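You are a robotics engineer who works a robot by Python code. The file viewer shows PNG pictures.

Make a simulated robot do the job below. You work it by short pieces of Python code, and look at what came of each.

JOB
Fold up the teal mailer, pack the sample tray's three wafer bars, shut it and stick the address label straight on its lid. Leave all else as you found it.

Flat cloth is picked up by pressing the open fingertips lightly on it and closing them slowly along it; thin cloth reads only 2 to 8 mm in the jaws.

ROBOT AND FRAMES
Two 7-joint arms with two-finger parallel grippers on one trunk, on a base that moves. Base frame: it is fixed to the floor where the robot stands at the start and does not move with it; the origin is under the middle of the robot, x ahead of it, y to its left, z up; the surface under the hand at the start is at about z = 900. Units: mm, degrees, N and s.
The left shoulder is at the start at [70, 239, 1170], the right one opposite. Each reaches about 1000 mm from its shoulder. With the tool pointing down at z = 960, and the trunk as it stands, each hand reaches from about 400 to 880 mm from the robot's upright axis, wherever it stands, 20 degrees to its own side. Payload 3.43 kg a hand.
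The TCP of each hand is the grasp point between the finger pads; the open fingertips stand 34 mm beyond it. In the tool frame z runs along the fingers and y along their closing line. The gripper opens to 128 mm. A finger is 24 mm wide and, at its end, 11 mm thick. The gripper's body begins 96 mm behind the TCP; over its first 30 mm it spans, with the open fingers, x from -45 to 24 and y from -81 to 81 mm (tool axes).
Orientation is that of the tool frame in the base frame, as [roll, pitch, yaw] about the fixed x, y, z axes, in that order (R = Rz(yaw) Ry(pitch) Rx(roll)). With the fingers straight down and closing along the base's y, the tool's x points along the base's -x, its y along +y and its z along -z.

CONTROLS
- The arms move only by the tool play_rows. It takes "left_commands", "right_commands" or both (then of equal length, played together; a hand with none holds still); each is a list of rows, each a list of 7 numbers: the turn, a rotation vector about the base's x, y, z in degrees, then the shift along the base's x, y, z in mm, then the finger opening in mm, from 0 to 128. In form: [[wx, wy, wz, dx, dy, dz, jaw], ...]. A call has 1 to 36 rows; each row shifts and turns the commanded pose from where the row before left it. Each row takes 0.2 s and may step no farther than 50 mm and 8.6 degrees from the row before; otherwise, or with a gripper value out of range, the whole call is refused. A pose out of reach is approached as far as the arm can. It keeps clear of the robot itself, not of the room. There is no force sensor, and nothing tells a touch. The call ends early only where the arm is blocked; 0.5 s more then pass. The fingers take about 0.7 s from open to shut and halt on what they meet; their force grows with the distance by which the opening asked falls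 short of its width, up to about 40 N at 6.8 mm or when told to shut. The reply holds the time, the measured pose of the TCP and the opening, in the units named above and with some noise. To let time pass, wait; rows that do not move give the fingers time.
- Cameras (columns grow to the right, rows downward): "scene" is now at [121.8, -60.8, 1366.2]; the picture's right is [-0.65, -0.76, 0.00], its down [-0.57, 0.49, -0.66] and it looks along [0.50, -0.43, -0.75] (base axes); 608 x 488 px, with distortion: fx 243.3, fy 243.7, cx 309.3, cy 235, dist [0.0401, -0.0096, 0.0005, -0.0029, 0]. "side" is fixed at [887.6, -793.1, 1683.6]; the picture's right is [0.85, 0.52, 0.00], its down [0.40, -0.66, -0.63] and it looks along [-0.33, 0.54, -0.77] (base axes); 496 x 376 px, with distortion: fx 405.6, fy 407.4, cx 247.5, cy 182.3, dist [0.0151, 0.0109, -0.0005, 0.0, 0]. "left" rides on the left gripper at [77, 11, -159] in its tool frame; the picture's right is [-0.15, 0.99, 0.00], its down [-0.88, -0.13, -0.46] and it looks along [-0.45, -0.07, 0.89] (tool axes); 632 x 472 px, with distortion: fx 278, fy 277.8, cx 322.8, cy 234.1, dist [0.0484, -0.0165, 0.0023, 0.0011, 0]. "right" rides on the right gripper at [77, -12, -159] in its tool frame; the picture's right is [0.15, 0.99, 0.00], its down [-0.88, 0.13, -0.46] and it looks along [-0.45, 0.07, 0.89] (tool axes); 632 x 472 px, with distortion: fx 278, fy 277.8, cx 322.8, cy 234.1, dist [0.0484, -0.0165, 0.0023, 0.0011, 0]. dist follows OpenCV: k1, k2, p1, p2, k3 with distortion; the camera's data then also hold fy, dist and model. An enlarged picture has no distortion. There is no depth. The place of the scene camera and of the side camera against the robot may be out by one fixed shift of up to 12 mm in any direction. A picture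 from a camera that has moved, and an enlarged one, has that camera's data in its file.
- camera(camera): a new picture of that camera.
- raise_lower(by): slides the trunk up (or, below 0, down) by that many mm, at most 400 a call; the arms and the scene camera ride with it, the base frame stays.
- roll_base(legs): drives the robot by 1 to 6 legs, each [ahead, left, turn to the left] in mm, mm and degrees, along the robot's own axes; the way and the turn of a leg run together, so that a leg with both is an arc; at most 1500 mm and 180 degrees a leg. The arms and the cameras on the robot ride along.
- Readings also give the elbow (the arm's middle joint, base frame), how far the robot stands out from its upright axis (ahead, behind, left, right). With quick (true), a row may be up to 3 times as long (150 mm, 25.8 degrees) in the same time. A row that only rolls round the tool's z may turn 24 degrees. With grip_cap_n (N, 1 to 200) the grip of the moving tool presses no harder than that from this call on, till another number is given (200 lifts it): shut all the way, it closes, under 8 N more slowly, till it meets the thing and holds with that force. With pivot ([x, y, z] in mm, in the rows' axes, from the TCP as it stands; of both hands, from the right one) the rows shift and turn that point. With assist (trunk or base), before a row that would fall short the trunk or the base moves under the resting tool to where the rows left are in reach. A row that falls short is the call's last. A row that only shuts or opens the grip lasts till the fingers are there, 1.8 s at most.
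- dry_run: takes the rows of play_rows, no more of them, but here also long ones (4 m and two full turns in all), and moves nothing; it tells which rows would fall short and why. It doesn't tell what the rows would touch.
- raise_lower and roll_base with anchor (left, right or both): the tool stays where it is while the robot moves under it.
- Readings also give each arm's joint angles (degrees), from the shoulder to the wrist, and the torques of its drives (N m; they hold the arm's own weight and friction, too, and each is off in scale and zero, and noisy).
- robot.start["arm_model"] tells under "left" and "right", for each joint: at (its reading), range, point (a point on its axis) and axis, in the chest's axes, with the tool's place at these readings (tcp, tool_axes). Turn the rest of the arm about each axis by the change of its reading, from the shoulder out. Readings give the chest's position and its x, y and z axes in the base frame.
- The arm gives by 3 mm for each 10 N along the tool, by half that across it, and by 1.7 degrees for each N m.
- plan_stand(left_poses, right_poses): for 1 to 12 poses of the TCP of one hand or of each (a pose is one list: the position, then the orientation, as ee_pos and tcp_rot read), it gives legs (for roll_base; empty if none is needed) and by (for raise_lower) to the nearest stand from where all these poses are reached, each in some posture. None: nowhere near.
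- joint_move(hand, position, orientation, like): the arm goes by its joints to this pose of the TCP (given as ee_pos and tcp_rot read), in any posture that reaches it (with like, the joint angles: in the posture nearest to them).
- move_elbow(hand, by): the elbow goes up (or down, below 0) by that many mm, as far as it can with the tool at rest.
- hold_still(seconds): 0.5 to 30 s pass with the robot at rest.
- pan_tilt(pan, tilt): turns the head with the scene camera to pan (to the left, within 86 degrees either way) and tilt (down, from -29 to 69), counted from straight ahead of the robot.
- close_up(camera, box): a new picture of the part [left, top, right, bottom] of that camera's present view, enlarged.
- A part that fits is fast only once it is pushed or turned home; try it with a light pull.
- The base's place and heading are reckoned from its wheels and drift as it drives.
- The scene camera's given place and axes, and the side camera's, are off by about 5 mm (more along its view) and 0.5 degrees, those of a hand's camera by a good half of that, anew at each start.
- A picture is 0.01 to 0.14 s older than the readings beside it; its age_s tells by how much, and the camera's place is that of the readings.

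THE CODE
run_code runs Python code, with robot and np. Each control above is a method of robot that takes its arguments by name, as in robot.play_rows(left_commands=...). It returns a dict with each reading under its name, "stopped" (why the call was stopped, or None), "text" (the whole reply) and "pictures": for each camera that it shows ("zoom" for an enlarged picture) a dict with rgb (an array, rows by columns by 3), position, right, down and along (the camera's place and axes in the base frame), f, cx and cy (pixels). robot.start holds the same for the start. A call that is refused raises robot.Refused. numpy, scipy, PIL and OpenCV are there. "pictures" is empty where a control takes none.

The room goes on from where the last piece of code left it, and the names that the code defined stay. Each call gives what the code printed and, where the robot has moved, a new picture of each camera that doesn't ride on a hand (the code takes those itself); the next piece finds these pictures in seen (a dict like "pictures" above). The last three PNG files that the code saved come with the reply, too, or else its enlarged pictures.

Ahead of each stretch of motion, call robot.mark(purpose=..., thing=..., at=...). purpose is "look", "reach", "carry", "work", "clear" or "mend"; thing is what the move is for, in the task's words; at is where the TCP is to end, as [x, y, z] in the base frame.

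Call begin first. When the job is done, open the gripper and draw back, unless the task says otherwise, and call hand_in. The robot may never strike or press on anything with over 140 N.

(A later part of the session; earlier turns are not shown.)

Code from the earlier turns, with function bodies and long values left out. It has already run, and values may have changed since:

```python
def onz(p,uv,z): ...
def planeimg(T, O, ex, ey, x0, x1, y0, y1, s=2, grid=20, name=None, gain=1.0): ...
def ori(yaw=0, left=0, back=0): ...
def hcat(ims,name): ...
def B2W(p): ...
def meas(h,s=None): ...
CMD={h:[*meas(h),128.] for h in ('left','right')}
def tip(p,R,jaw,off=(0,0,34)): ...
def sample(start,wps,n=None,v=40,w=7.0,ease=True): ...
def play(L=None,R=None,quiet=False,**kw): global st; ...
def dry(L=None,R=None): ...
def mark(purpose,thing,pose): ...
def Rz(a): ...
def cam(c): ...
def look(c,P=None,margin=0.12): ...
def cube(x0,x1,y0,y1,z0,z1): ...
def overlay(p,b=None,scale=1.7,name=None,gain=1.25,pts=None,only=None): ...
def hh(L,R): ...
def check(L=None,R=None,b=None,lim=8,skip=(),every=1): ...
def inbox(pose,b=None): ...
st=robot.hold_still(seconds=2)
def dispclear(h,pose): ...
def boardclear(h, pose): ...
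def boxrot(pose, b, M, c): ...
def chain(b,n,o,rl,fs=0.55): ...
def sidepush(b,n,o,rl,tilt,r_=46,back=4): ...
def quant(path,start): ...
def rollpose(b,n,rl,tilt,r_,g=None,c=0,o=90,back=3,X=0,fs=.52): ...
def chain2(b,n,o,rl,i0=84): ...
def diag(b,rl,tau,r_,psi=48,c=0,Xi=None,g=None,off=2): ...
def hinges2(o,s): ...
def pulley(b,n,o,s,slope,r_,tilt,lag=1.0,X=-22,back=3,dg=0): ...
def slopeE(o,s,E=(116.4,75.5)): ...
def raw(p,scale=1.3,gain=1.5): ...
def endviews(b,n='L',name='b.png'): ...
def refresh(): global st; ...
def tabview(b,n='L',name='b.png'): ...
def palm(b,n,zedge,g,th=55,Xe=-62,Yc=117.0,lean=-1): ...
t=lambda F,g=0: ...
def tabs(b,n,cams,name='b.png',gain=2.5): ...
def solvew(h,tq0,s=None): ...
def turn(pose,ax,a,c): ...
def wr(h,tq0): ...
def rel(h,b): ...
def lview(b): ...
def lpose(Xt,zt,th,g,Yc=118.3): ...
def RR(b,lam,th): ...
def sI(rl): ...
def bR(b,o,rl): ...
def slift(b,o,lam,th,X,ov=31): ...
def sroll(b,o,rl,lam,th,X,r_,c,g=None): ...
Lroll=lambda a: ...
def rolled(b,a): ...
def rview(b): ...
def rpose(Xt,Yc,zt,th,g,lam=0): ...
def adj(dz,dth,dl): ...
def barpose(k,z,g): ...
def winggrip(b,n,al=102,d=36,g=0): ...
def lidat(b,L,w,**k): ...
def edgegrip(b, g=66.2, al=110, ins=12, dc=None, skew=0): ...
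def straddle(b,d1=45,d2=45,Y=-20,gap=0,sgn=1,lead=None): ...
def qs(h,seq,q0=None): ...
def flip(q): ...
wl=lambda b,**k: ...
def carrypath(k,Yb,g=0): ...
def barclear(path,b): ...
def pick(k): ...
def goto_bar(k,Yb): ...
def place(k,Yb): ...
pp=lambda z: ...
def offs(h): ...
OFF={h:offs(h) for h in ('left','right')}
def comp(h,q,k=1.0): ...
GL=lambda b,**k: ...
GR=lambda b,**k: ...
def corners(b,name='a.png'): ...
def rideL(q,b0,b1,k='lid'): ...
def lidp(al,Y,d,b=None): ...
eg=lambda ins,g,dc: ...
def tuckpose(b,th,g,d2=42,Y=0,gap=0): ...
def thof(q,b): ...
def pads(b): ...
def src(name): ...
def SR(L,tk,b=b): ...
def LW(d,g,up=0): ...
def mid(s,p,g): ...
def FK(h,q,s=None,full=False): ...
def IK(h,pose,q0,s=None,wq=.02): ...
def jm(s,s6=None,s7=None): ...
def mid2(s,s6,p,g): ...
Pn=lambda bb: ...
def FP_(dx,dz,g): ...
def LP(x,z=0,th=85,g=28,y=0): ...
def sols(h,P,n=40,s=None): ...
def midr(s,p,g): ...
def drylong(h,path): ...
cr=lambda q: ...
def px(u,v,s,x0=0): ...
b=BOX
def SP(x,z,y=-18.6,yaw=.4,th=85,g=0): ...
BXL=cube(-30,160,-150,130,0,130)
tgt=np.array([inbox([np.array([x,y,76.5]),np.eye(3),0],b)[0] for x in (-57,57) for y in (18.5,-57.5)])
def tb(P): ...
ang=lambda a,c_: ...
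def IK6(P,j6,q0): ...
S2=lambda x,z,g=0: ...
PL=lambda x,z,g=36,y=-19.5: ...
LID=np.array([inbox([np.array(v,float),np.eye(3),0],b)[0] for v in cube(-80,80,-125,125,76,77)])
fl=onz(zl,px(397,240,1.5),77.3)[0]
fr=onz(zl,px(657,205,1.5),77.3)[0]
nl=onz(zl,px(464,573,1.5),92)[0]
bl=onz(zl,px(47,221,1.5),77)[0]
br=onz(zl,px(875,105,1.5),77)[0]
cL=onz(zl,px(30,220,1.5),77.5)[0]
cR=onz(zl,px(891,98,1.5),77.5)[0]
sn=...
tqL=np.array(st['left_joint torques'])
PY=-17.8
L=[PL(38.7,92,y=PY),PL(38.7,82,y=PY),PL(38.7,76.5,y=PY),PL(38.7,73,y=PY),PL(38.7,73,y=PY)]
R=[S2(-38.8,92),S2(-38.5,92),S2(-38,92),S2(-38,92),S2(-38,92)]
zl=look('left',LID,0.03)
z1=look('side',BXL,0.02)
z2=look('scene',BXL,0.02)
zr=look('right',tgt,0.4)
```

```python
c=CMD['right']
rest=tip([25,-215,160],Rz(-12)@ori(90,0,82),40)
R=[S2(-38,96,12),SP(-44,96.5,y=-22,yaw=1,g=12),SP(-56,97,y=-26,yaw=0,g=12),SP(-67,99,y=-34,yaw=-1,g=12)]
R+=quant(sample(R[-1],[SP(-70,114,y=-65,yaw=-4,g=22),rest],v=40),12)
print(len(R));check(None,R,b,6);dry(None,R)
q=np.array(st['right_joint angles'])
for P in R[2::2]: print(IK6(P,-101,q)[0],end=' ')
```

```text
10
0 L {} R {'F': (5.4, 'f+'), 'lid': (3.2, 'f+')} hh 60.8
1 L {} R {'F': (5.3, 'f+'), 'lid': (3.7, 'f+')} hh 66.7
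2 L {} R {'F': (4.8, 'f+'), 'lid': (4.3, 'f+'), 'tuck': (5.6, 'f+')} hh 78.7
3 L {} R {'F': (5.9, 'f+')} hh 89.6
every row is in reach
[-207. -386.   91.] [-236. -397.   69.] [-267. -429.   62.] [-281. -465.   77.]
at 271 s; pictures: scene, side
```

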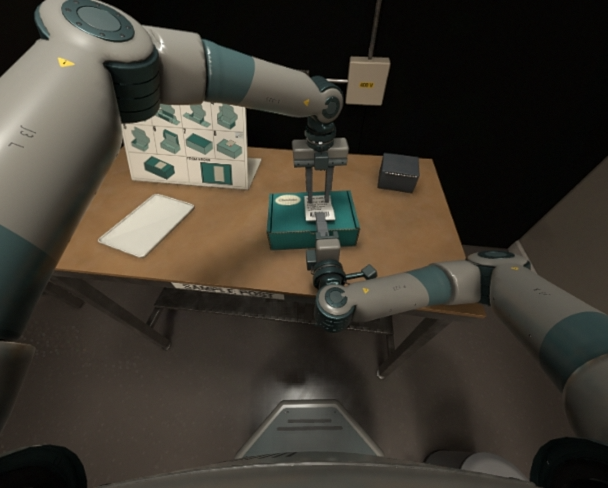

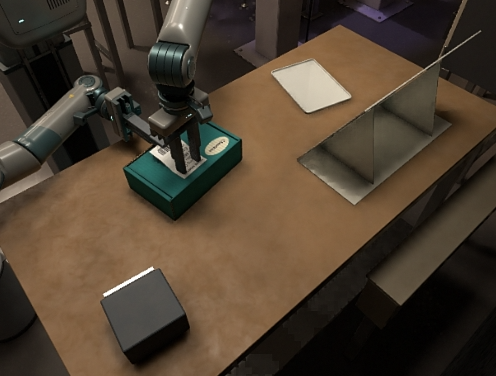

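```python
ps=cam('scene');print(onz(ps,np.array([[485,316],[70,273],[300,297]]),0).round(0))
rest=tip([20,-200,150],Rz(24)@ori(90,0,84),36)
R=[S2(-38,96,12),SP(-44,96.5,y=-22,yaw=3,g=12),SP(-55,97,y=-26,yaw=7,g=12),SP(-66,99,y=-34,yaw=12,g=12)]
R+=quant(sample(R[-1],[SP(-68,112,y=-65,yaw=17,g=22),rest],v=40),12)
print(len(R));check(None,R,b,6);dry(None,R)
for P in R[1:]: print(IK6(P,-101,q)[0],end=' ')
```

```text
[[-207. -409.    0.]
 [ -85.  608.    0.]
 [-160.   18.    0.]]
10
0 L {} R {'F': (5.4, 'f+'), 'lid': (3.2, 'f+')} hh 60.8
1 L {} R {'F': (5.3, 'f+'), 'lid': (3.7, 'f+')} hh 66.3
2 L {} R {'F': (4.8, 'f+'), 'lid': (4.3, 'f+'), 'tuck': (5.6, 'f+')} hh 76.2
3 L {} R {'F': (5.7, 'f+')} hh 86.4
every row is in reach
[-174. -393.  134.] [-158. -406.  169.] [-135. -414.  223.] [-121. -419.  272.] [-109. -418.  341.] [-107. -416.  391.] [-108. -406.  437.] [-110. -391.  474.] [-111. -385.  488.]
at 271 s; pictures: scene, side
```

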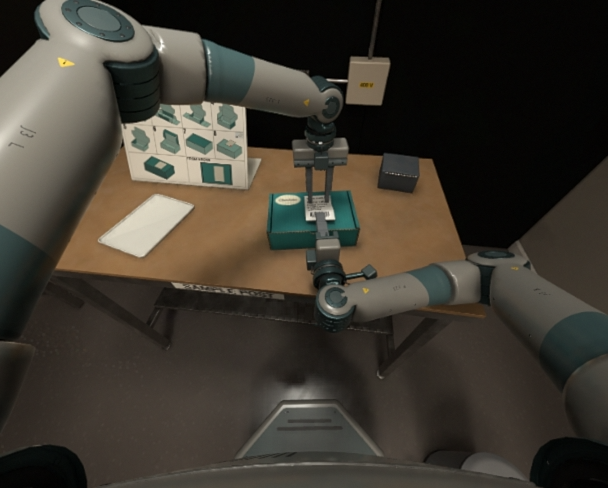

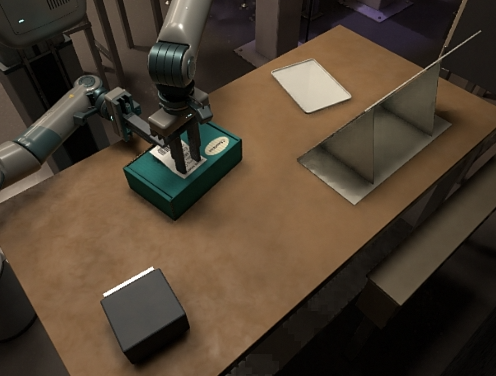

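```python
rest=tip([10,-215,165],Rz(17)@ori(90,0,84),80)
R=[S2(-38,96,12),SP(-44,96.5,y=-22,yaw=2.5,g=12),SP(-55,97,y=-26,yaw=5.5,g=12),SP(-66,99,y=-34,yaw=9,g=12)]
R+=quant(sample(R[-1],[SP(-72,116,y=-65,yaw=12,g=20),rest],v=40),12)
check(None,R,b,6)
mark('clear','address label: let go of its near end',R[-1])
play(None,R);print(B2W(st['right_elbow']))
zl=look('left',LID,0.03);z1=look('side',BXL,0.02);z2=look('scene',BXL,0.02);zr=cam('right')
hcat([overlay(zl,None,1.5,gain=1.1,pts=tgt),overlay(z1,None,1.6,gain=1.2,pts=tgt)],'a.png');hcat([overlay(z2,None,1.3,gain=1.2,pts=tgt),overlay(zr,None,1.3,gain=1.3)],'b.png')
```

```text
0 L {} R {'F': (5.4, 'f+'), 'lid': (3.2, 'f+')} hh 60.8
1 L {} R {'F': (5.3, 'f+'), 'lid': (3.7, 'f+')} hh 66.4
2 L {} R {'F': (4.8, 'f+'), 'lid': (4.3, 'f+'), 'tuck': (5.6, 'f+')} hh 76.5
3 L {} R {'F': (5.8, 'f+')} hh 87.0
EXTRA ['right hand out of reach, approached as far as the arm can: row 9 (row 9: joint 4 at its end (1 is at the shoulder); short by 11.0 mm and 0.0 degrees)', "right joints allow a turn about the tool's z of: [280.0, -200.0]"]
t 273.3
left tip [101.  -31.2  77.7] meas-cmd [-0.9 -0.9  3.6] rot [-1.2 -0.8  0.9] gap 36.2 q [ 104    4 -118   74  -69   69   66] tq [23.2  0.6  4.1 -2.3  0.3 -0.5  0. ]
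right tip [   3.2 -161.   146.9] meas-cmd [ -6.9  54.5 -18.4] rot [ 0.4 -0.3 -1. ] gap 61.5 q [  60   54 -101  144  -34  -78    4] tq [14.3  5.8  6.8  3.6 -1.  -0.3  0. ]
[-258.95 -567.35  224.8 ]
at 273 s; pictures: scene, side, a.png, b.png
```

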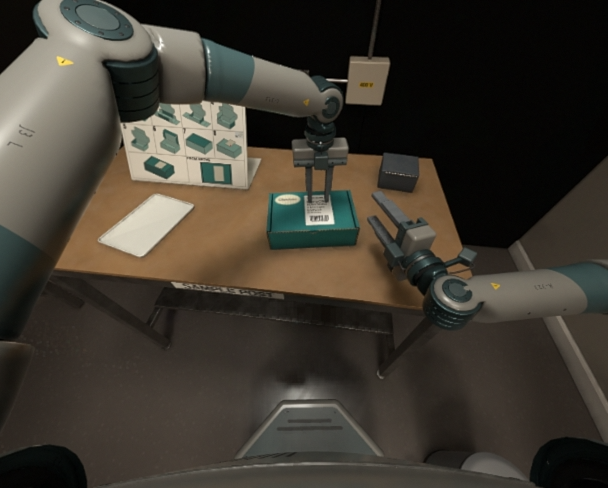

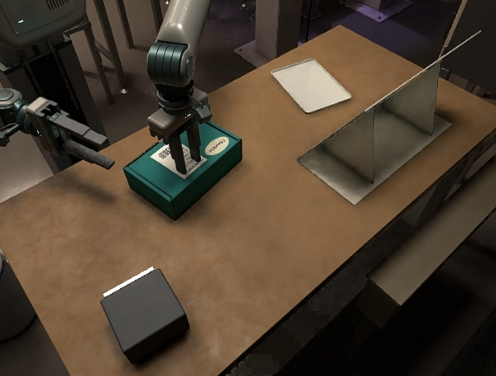

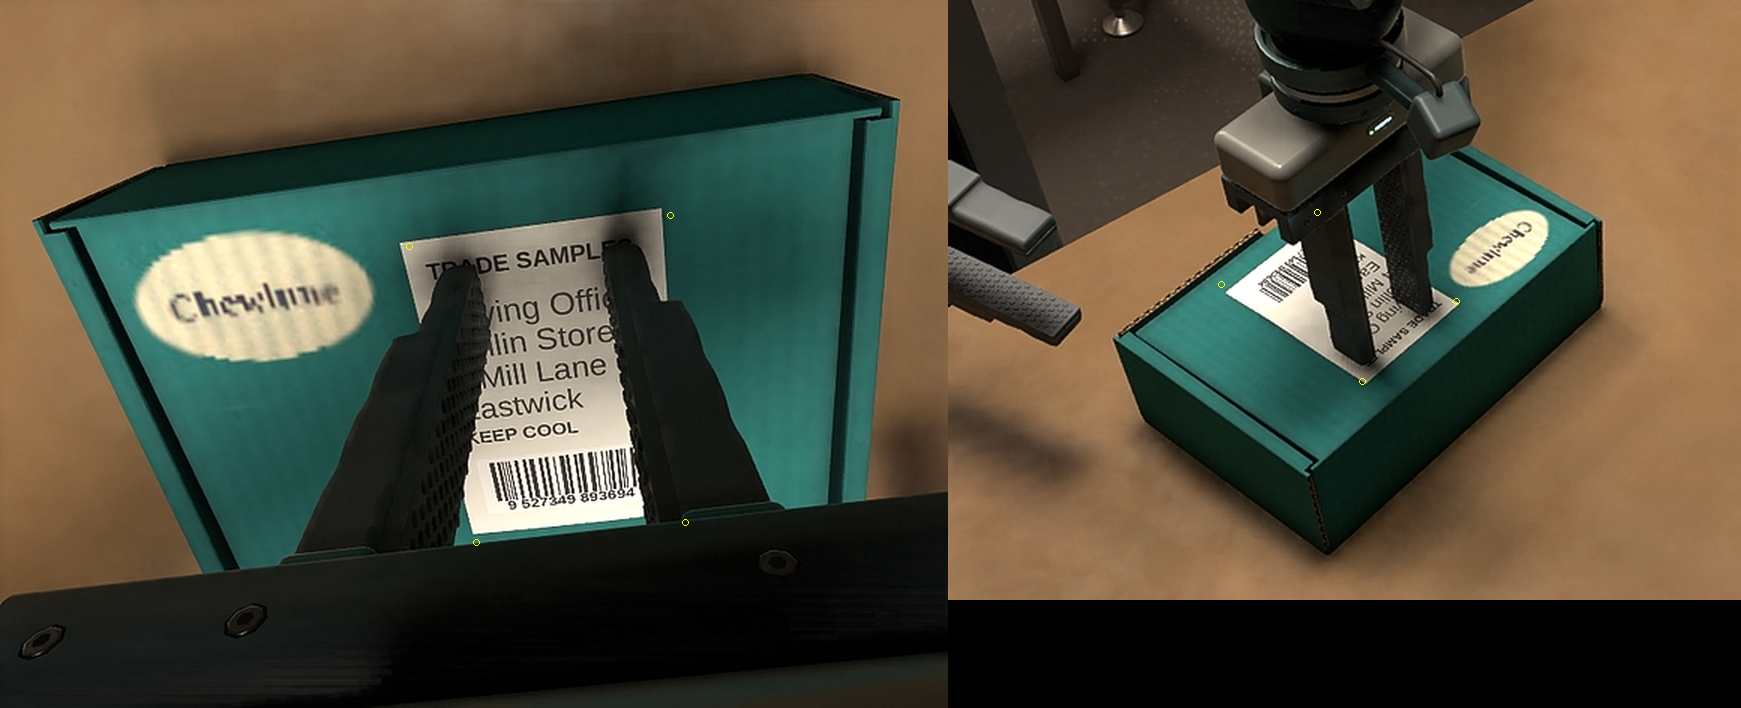

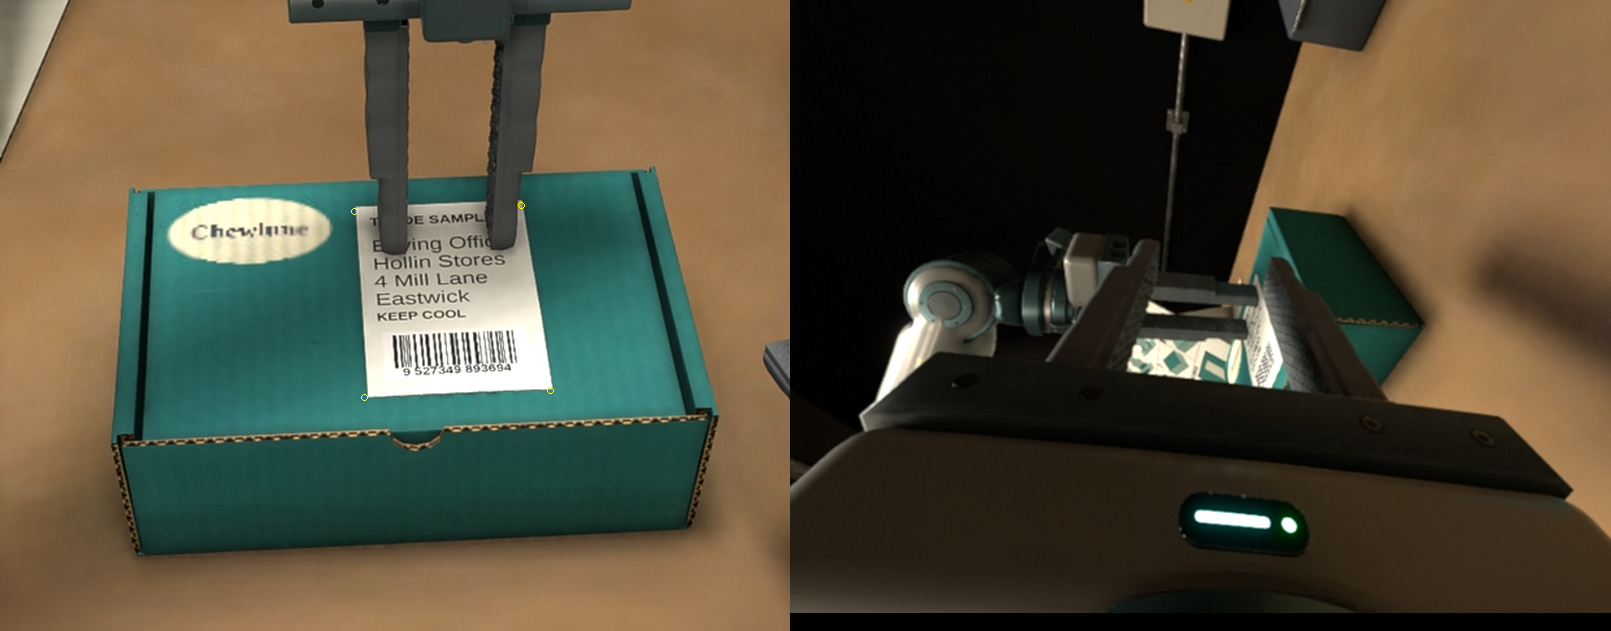

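```python
m=meas('right');CMD['right']=[m[0],m[1],st['right_finger_gap']]
L=[PL(37,81,y=PY),PL(22,88,y=PY),PL(5,85,y=PY),PL(2,77,y=PY),PL(2,72,y=PY),PL(2,72,y=PY)]
mark('work','address label: press its middle on',L[-1])
play(L,None,quiet=True);wr('left',tqL);rel('left',b)
L=[PL(0,80,y=PY),PL(-16,87,y=PY),PL(-34,84,y=PY),PL(-37,76,y=PY),PL(-37,70.5,y=PY),PL(-37,70.5,y=PY)]
mark('work','address label: press its near end on',L[-1])
play(L,None);wr('left',tqL);rel('left',b)
zl=look('left',LID,0.03);z1=look('side',BXL,0.02);z2=look('scene',BXL,0.02);zr=look('right',tgt,0.4)
hcat([overlay(zl,None,1.5,gain=1.1,pts=tgt),overlay(z1,None,1.6,gain=1.2,pts=tgt)],'a.png');hcat([overlay(z2,None,1.3,gain=1.2,pts=tgt),overlay(zr,None,1.3,gain=1.3)],'b.png')
```

```text
EXTRA ["left joints allow a turn about the tool's z of: [240.0, -120.0]"]
F [ 2.7  0.2 11.2] M about tip [ 0.15  0.4  -0.06] offset [-34.  14.   8.]
left pads [ 0.8 -2.2 76.7] [  1.3 -38.4  76.7] z [ 0.01  0.   -1.  ] y [ 0.01 -1.   -0.  ] edge [ 24.1 -20.3 206.9]
EXTRA ["left joints allow a turn about the tool's z of: [250.0, -110.0]"]
t 276.2
left tip [ 23.5 -34.2  75.9] meas-cmd [-2.7 -0.4  4.3] rot [-1.2 -0.7  0.8] gap 36.2 q [ 108    6 -119   91  -72   64   79] tq [23.7  1.5  4.7 -2.8  0.  -0.2  0. ]
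right tip [   1.6 -160.7  146.9] meas-cmd [-1.7  0.4  0. ] rot [ 0.  -0.1 -0.1] gap 61.5 q [  60   54 -101  144  -35  -78    4] tq [14.   5.6  6.6  4.2 -1.  -0.3  0.1]
F [-1.4  1.7  9.1] M about tip [ 0.11 -0.71  0.18] offset [77. 15.  9.]
left pads [-41.6  -1.9  75.9] [-41.1 -38.1  75.9] z [ 0.01  0.   -1.  ] y [ 0.01 -1.   -0.  ] edge [-18.1 -20.  206. ]
at 276 s; pictures: scene, side, a.png, b.png
```

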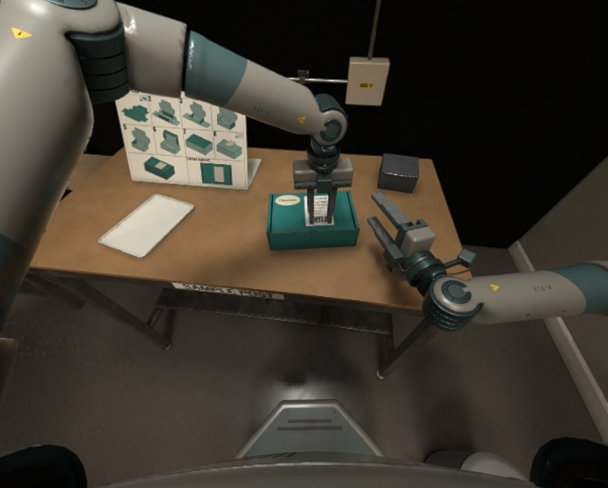

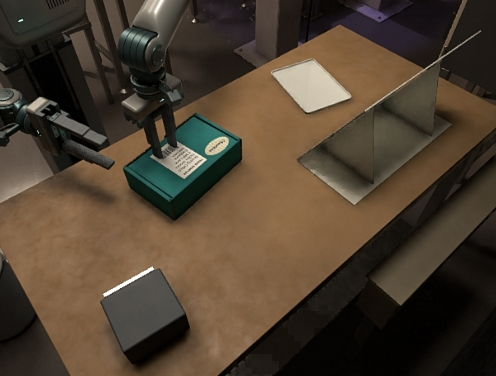

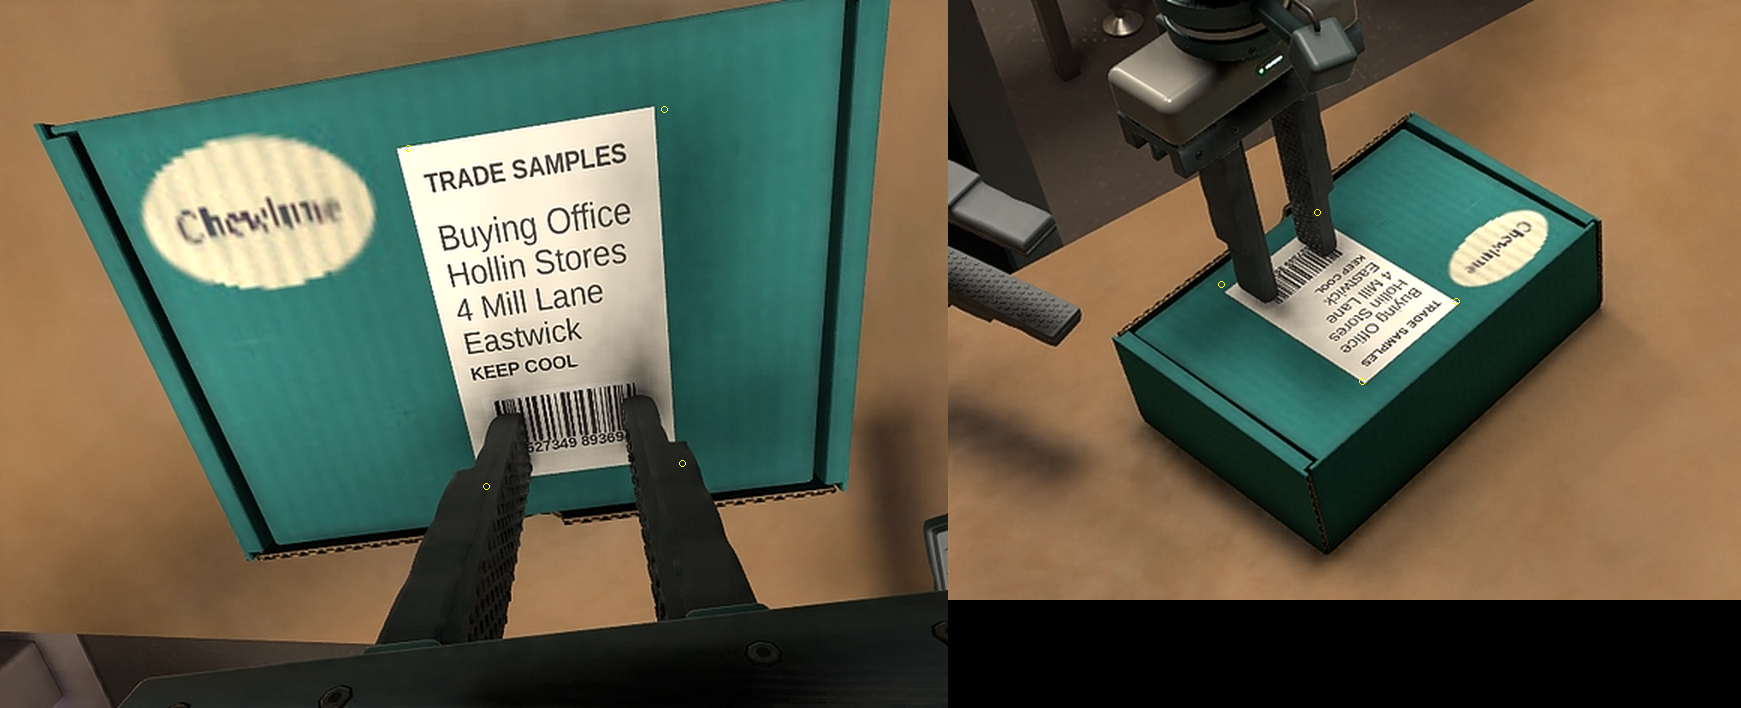

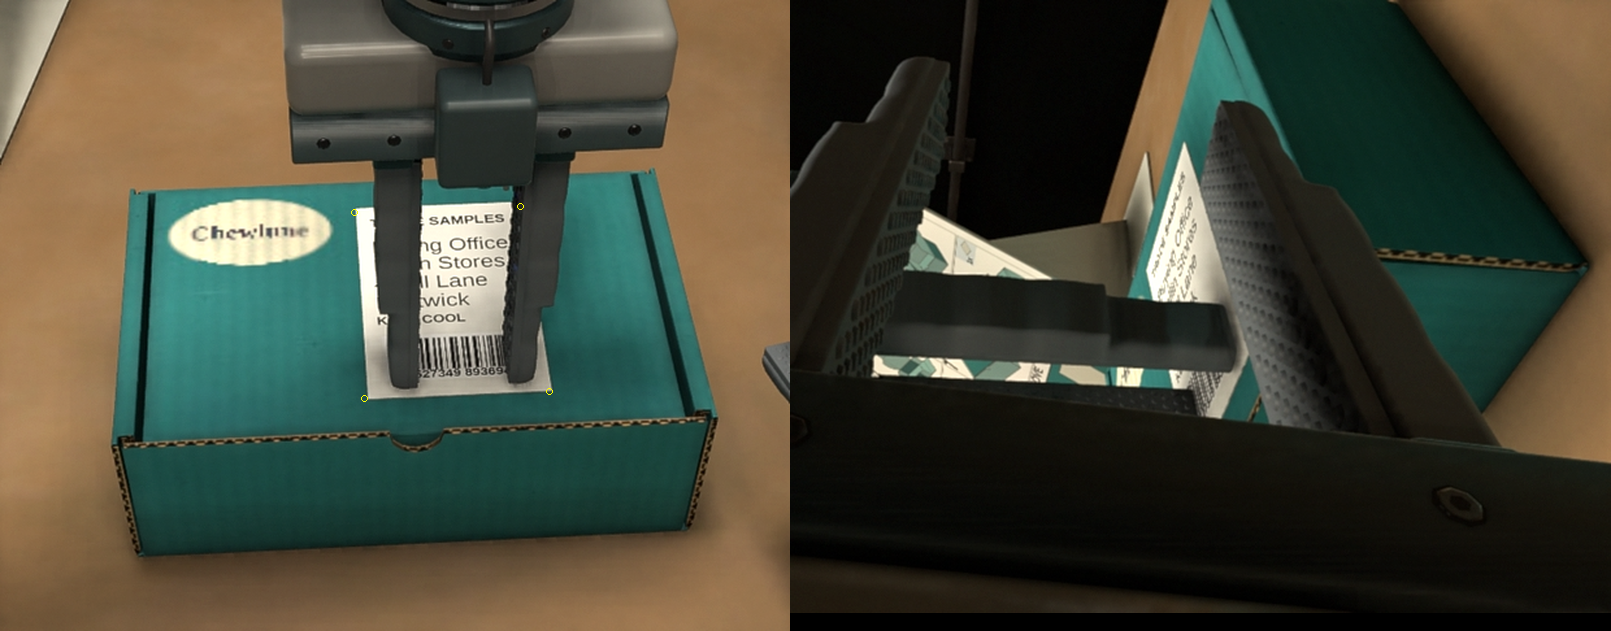

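```python
cl=CMD['left'];c=CMD['right']
endL=tip([-15,110,235],cl[1],100)
L=quant(sample(cl,[PL(-38,100,g=44,y=-15),tip([10,10,165],cl[1],75),endL],n=9),cl[2])
endR=tip([60,-275,205],Rz(10)@ori(90,0,82),100)
R=quant(sample(c,[endR],n=7),c[2])
check(L,R,b,8);dry(L,R);print([dispclear('right',q) for q in R],[boardclear('left',q) for q in L])
```

```text
every row is in reach
[221.3, 208.4, 196.9, 186.0, 175.6, 166.0, 162.3] [302.2, 306.3, 307.3, 306.9, 308.3, 309.4, 311.2, 314.1, 315.8]
at 276 s; pictures: scene, side
```

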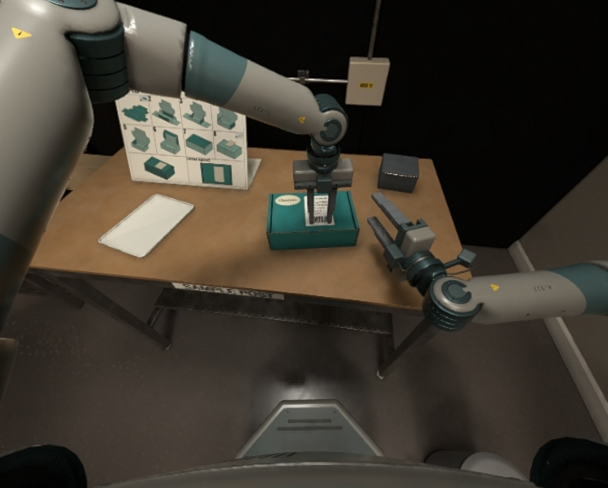

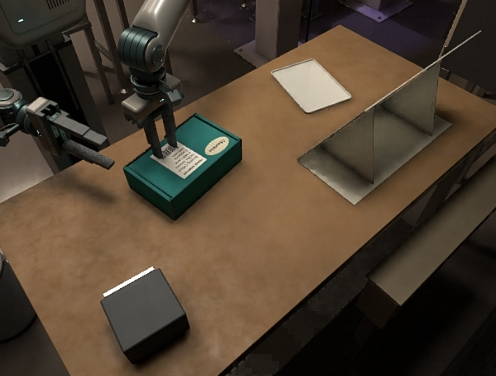

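```python
L[0][2]=cl[2];L[1][2]=cl[2]
mark('clear','finished mailer: hands clear',L[-1])
play(L,R)
st=robot.hold_still(seconds=2.0)
BXL=cube(-30,160,-150,130,0,85)
zl=look('left',LID,0.08);z1=look('side',BXL,0.04);z2=look('scene',BXL,0.04);zr=look('right',BXL,0.04)
hcat([raw(zl,1.4,1.1),raw(z1,1.7,1.3)],'a.png');hcat([raw(z2,1.4,1.2),raw(zr,1.3,1.4)],'b.png')
planeimg((z2,[]),[b['x'],b['y'],76],Rz(b['yaw'])[:,0],Rz(b['yaw'])[:,1],-100,100,-140,140,s=3,grid=20,name='c.png',gain=1.1)
```

```text
EXTRA ["left joints allow a turn about the tool's z of: [250.0, -120.0]", "right joints allow a turn about the tool's z of: [280.0, -200.0]"]
t 278.4
left tip [-16.2 109.1 234.3] meas-cmd [-1.4  0.1 -0.7] rot [-1.6 -0.4  0.8] gap 97.2 q [ 124   28 -115  107  -63   75   73] tq [24.2 -0.7  7.  -4.2  0.1 -0.   0. ]
right tip [  59.2 -273.4  205.3] meas-cmd [-0.8  1.6  0.4] rot [-0.2  0.1 -0. ] gap 97.0 q [ 72  69 -96 141 -18 -64   6] tq [12.2  4.8  8.2  2.2 -0.9 -0.4  0.1]
at 280 s; pictures: scene, side, a.png, b.png, c.png
```

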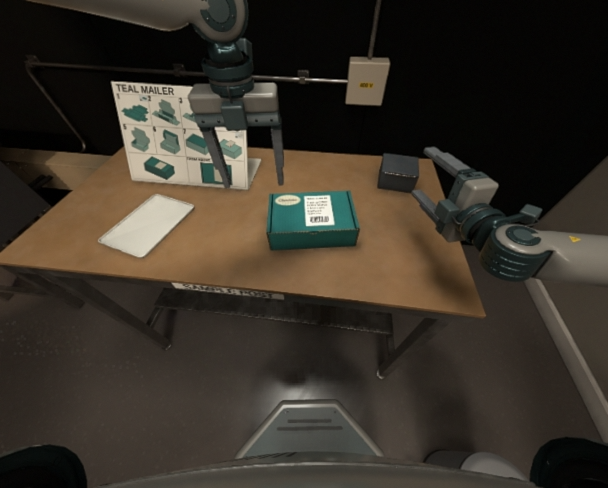

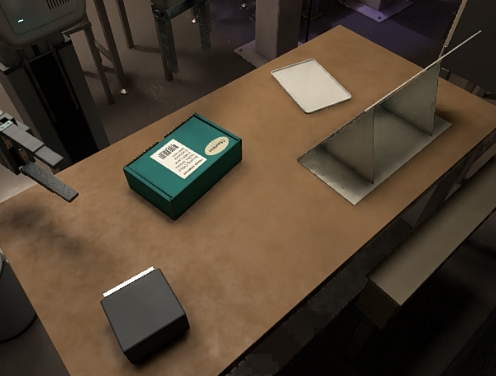

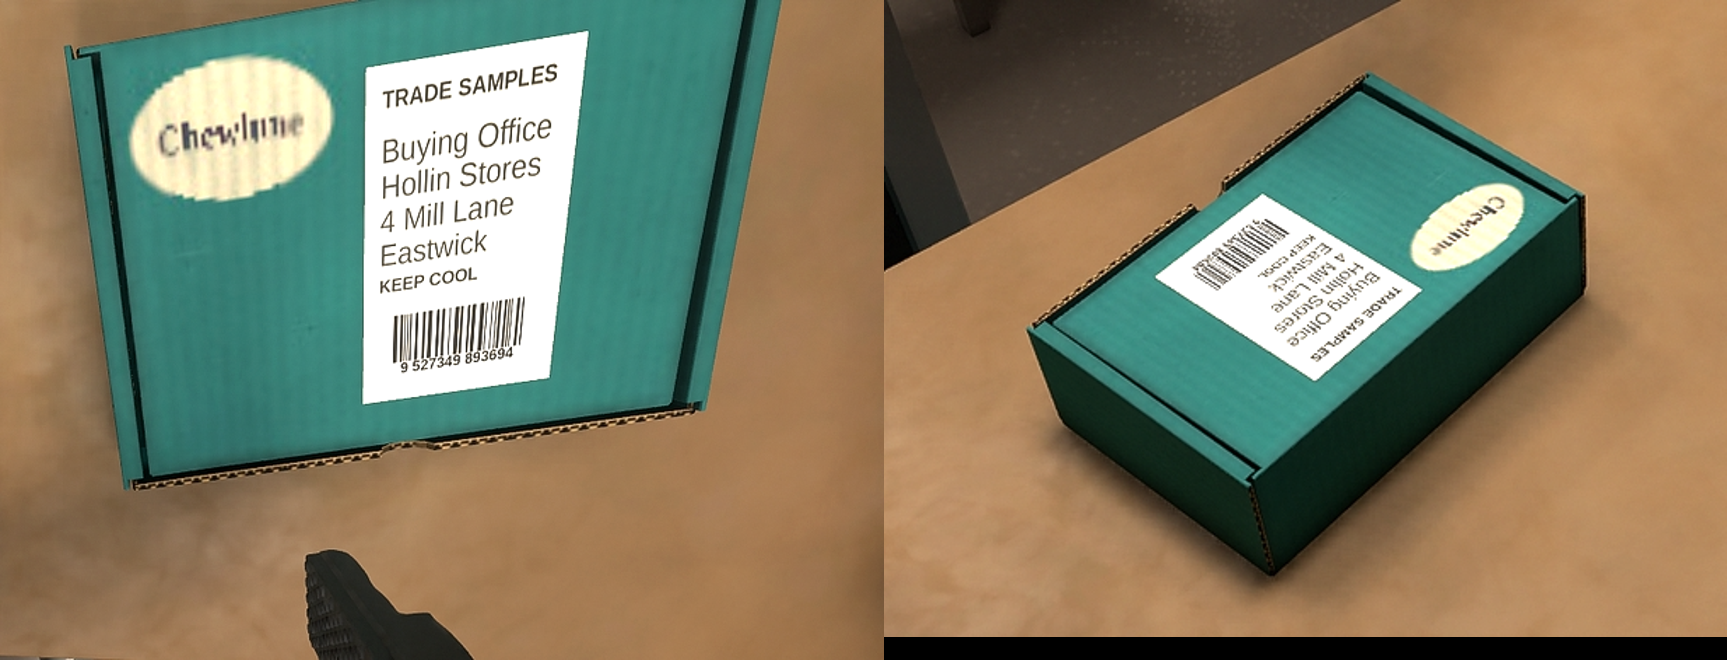

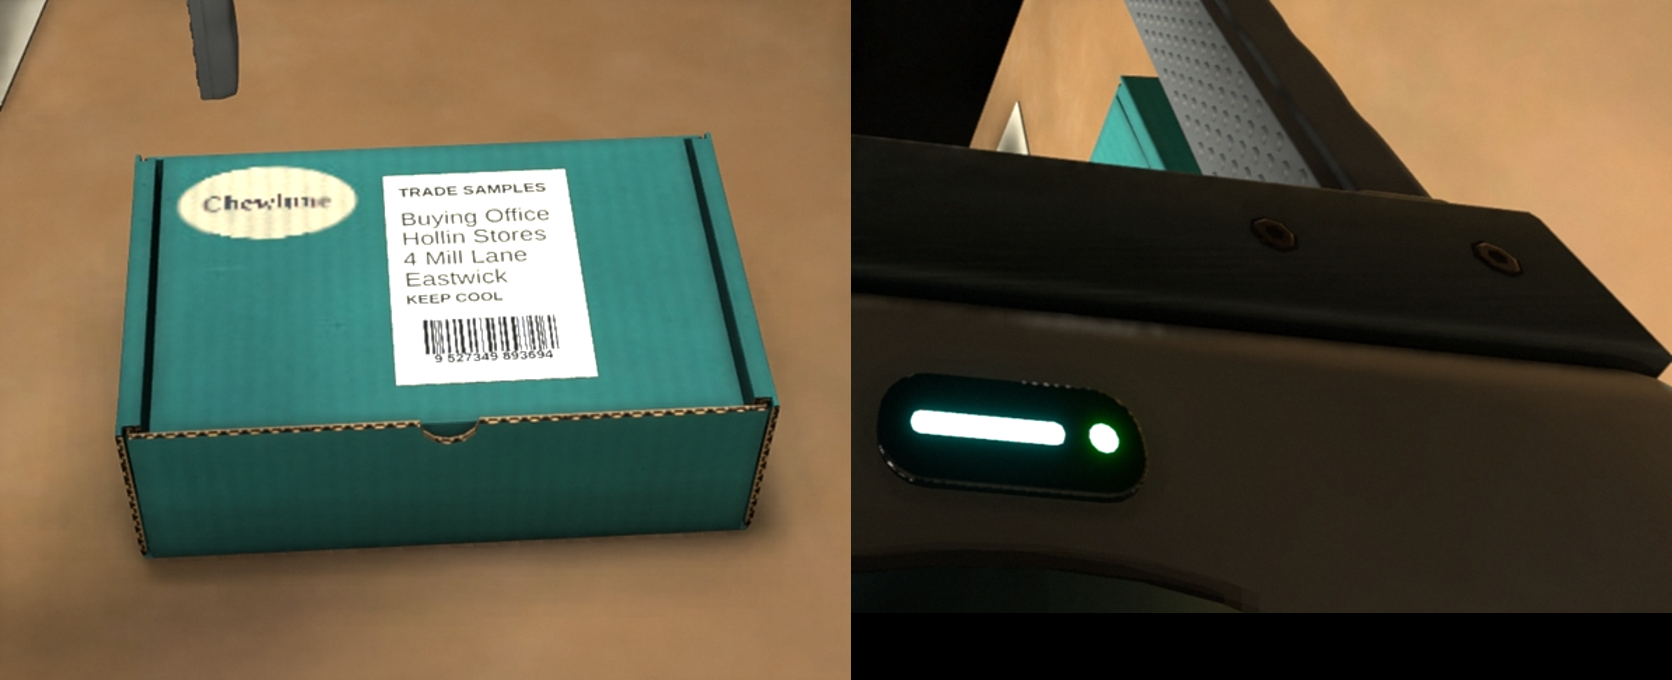

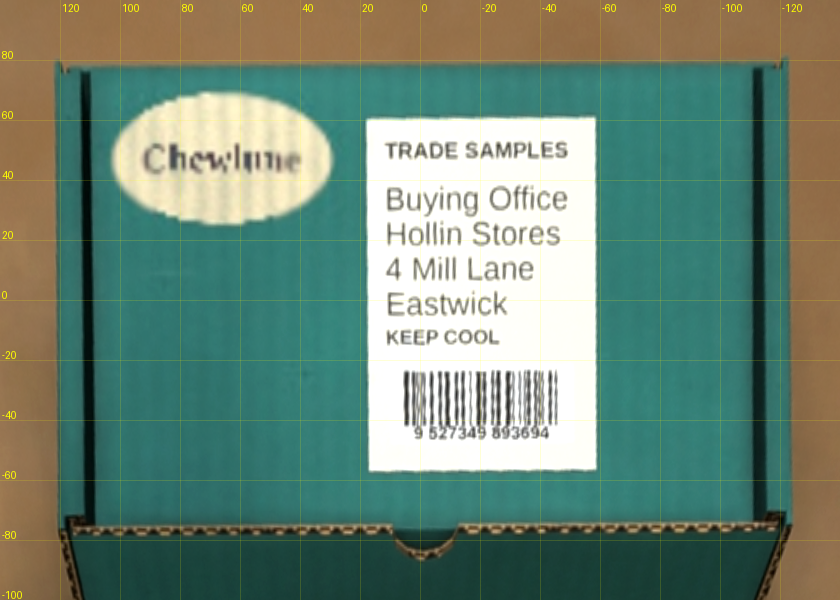

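```python
p0=robot.start['pictures']['side'];p1=robot.camera(camera='side')['pictures']['side']
bl_=dict(p1,rgb=(p0['rgb']*.5+p1['rgb']*.5).astype(np.uint8))
hcat([raw(p0,1.7,1.4),raw(p1,1.7,1.4)],'a.png');raw(bl_,2.6,1.5).save('b.png')
```

```text
at 280 s; pictures: a.png, b.png
```

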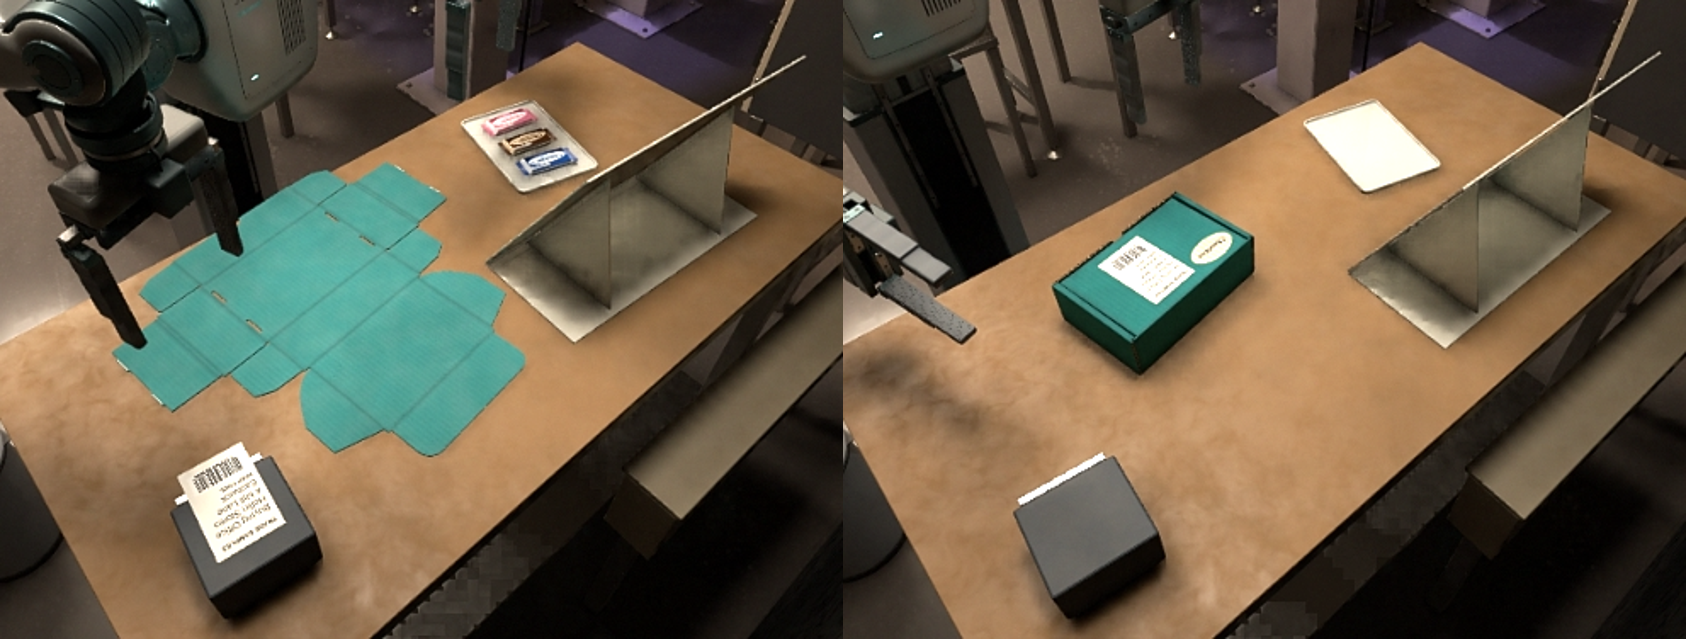

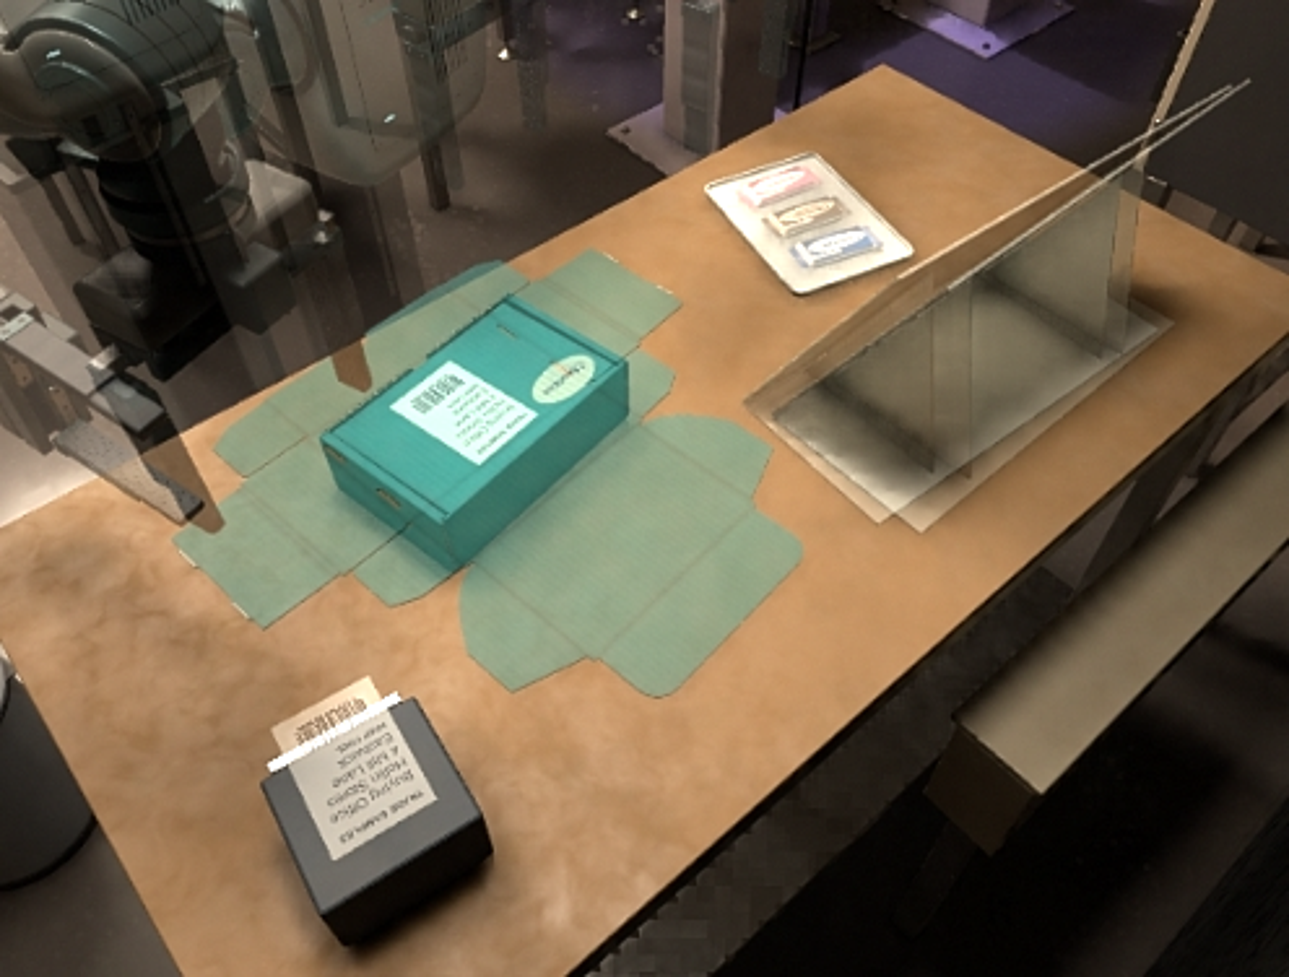

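Request:
hand_in()

```text
Handed in.
```

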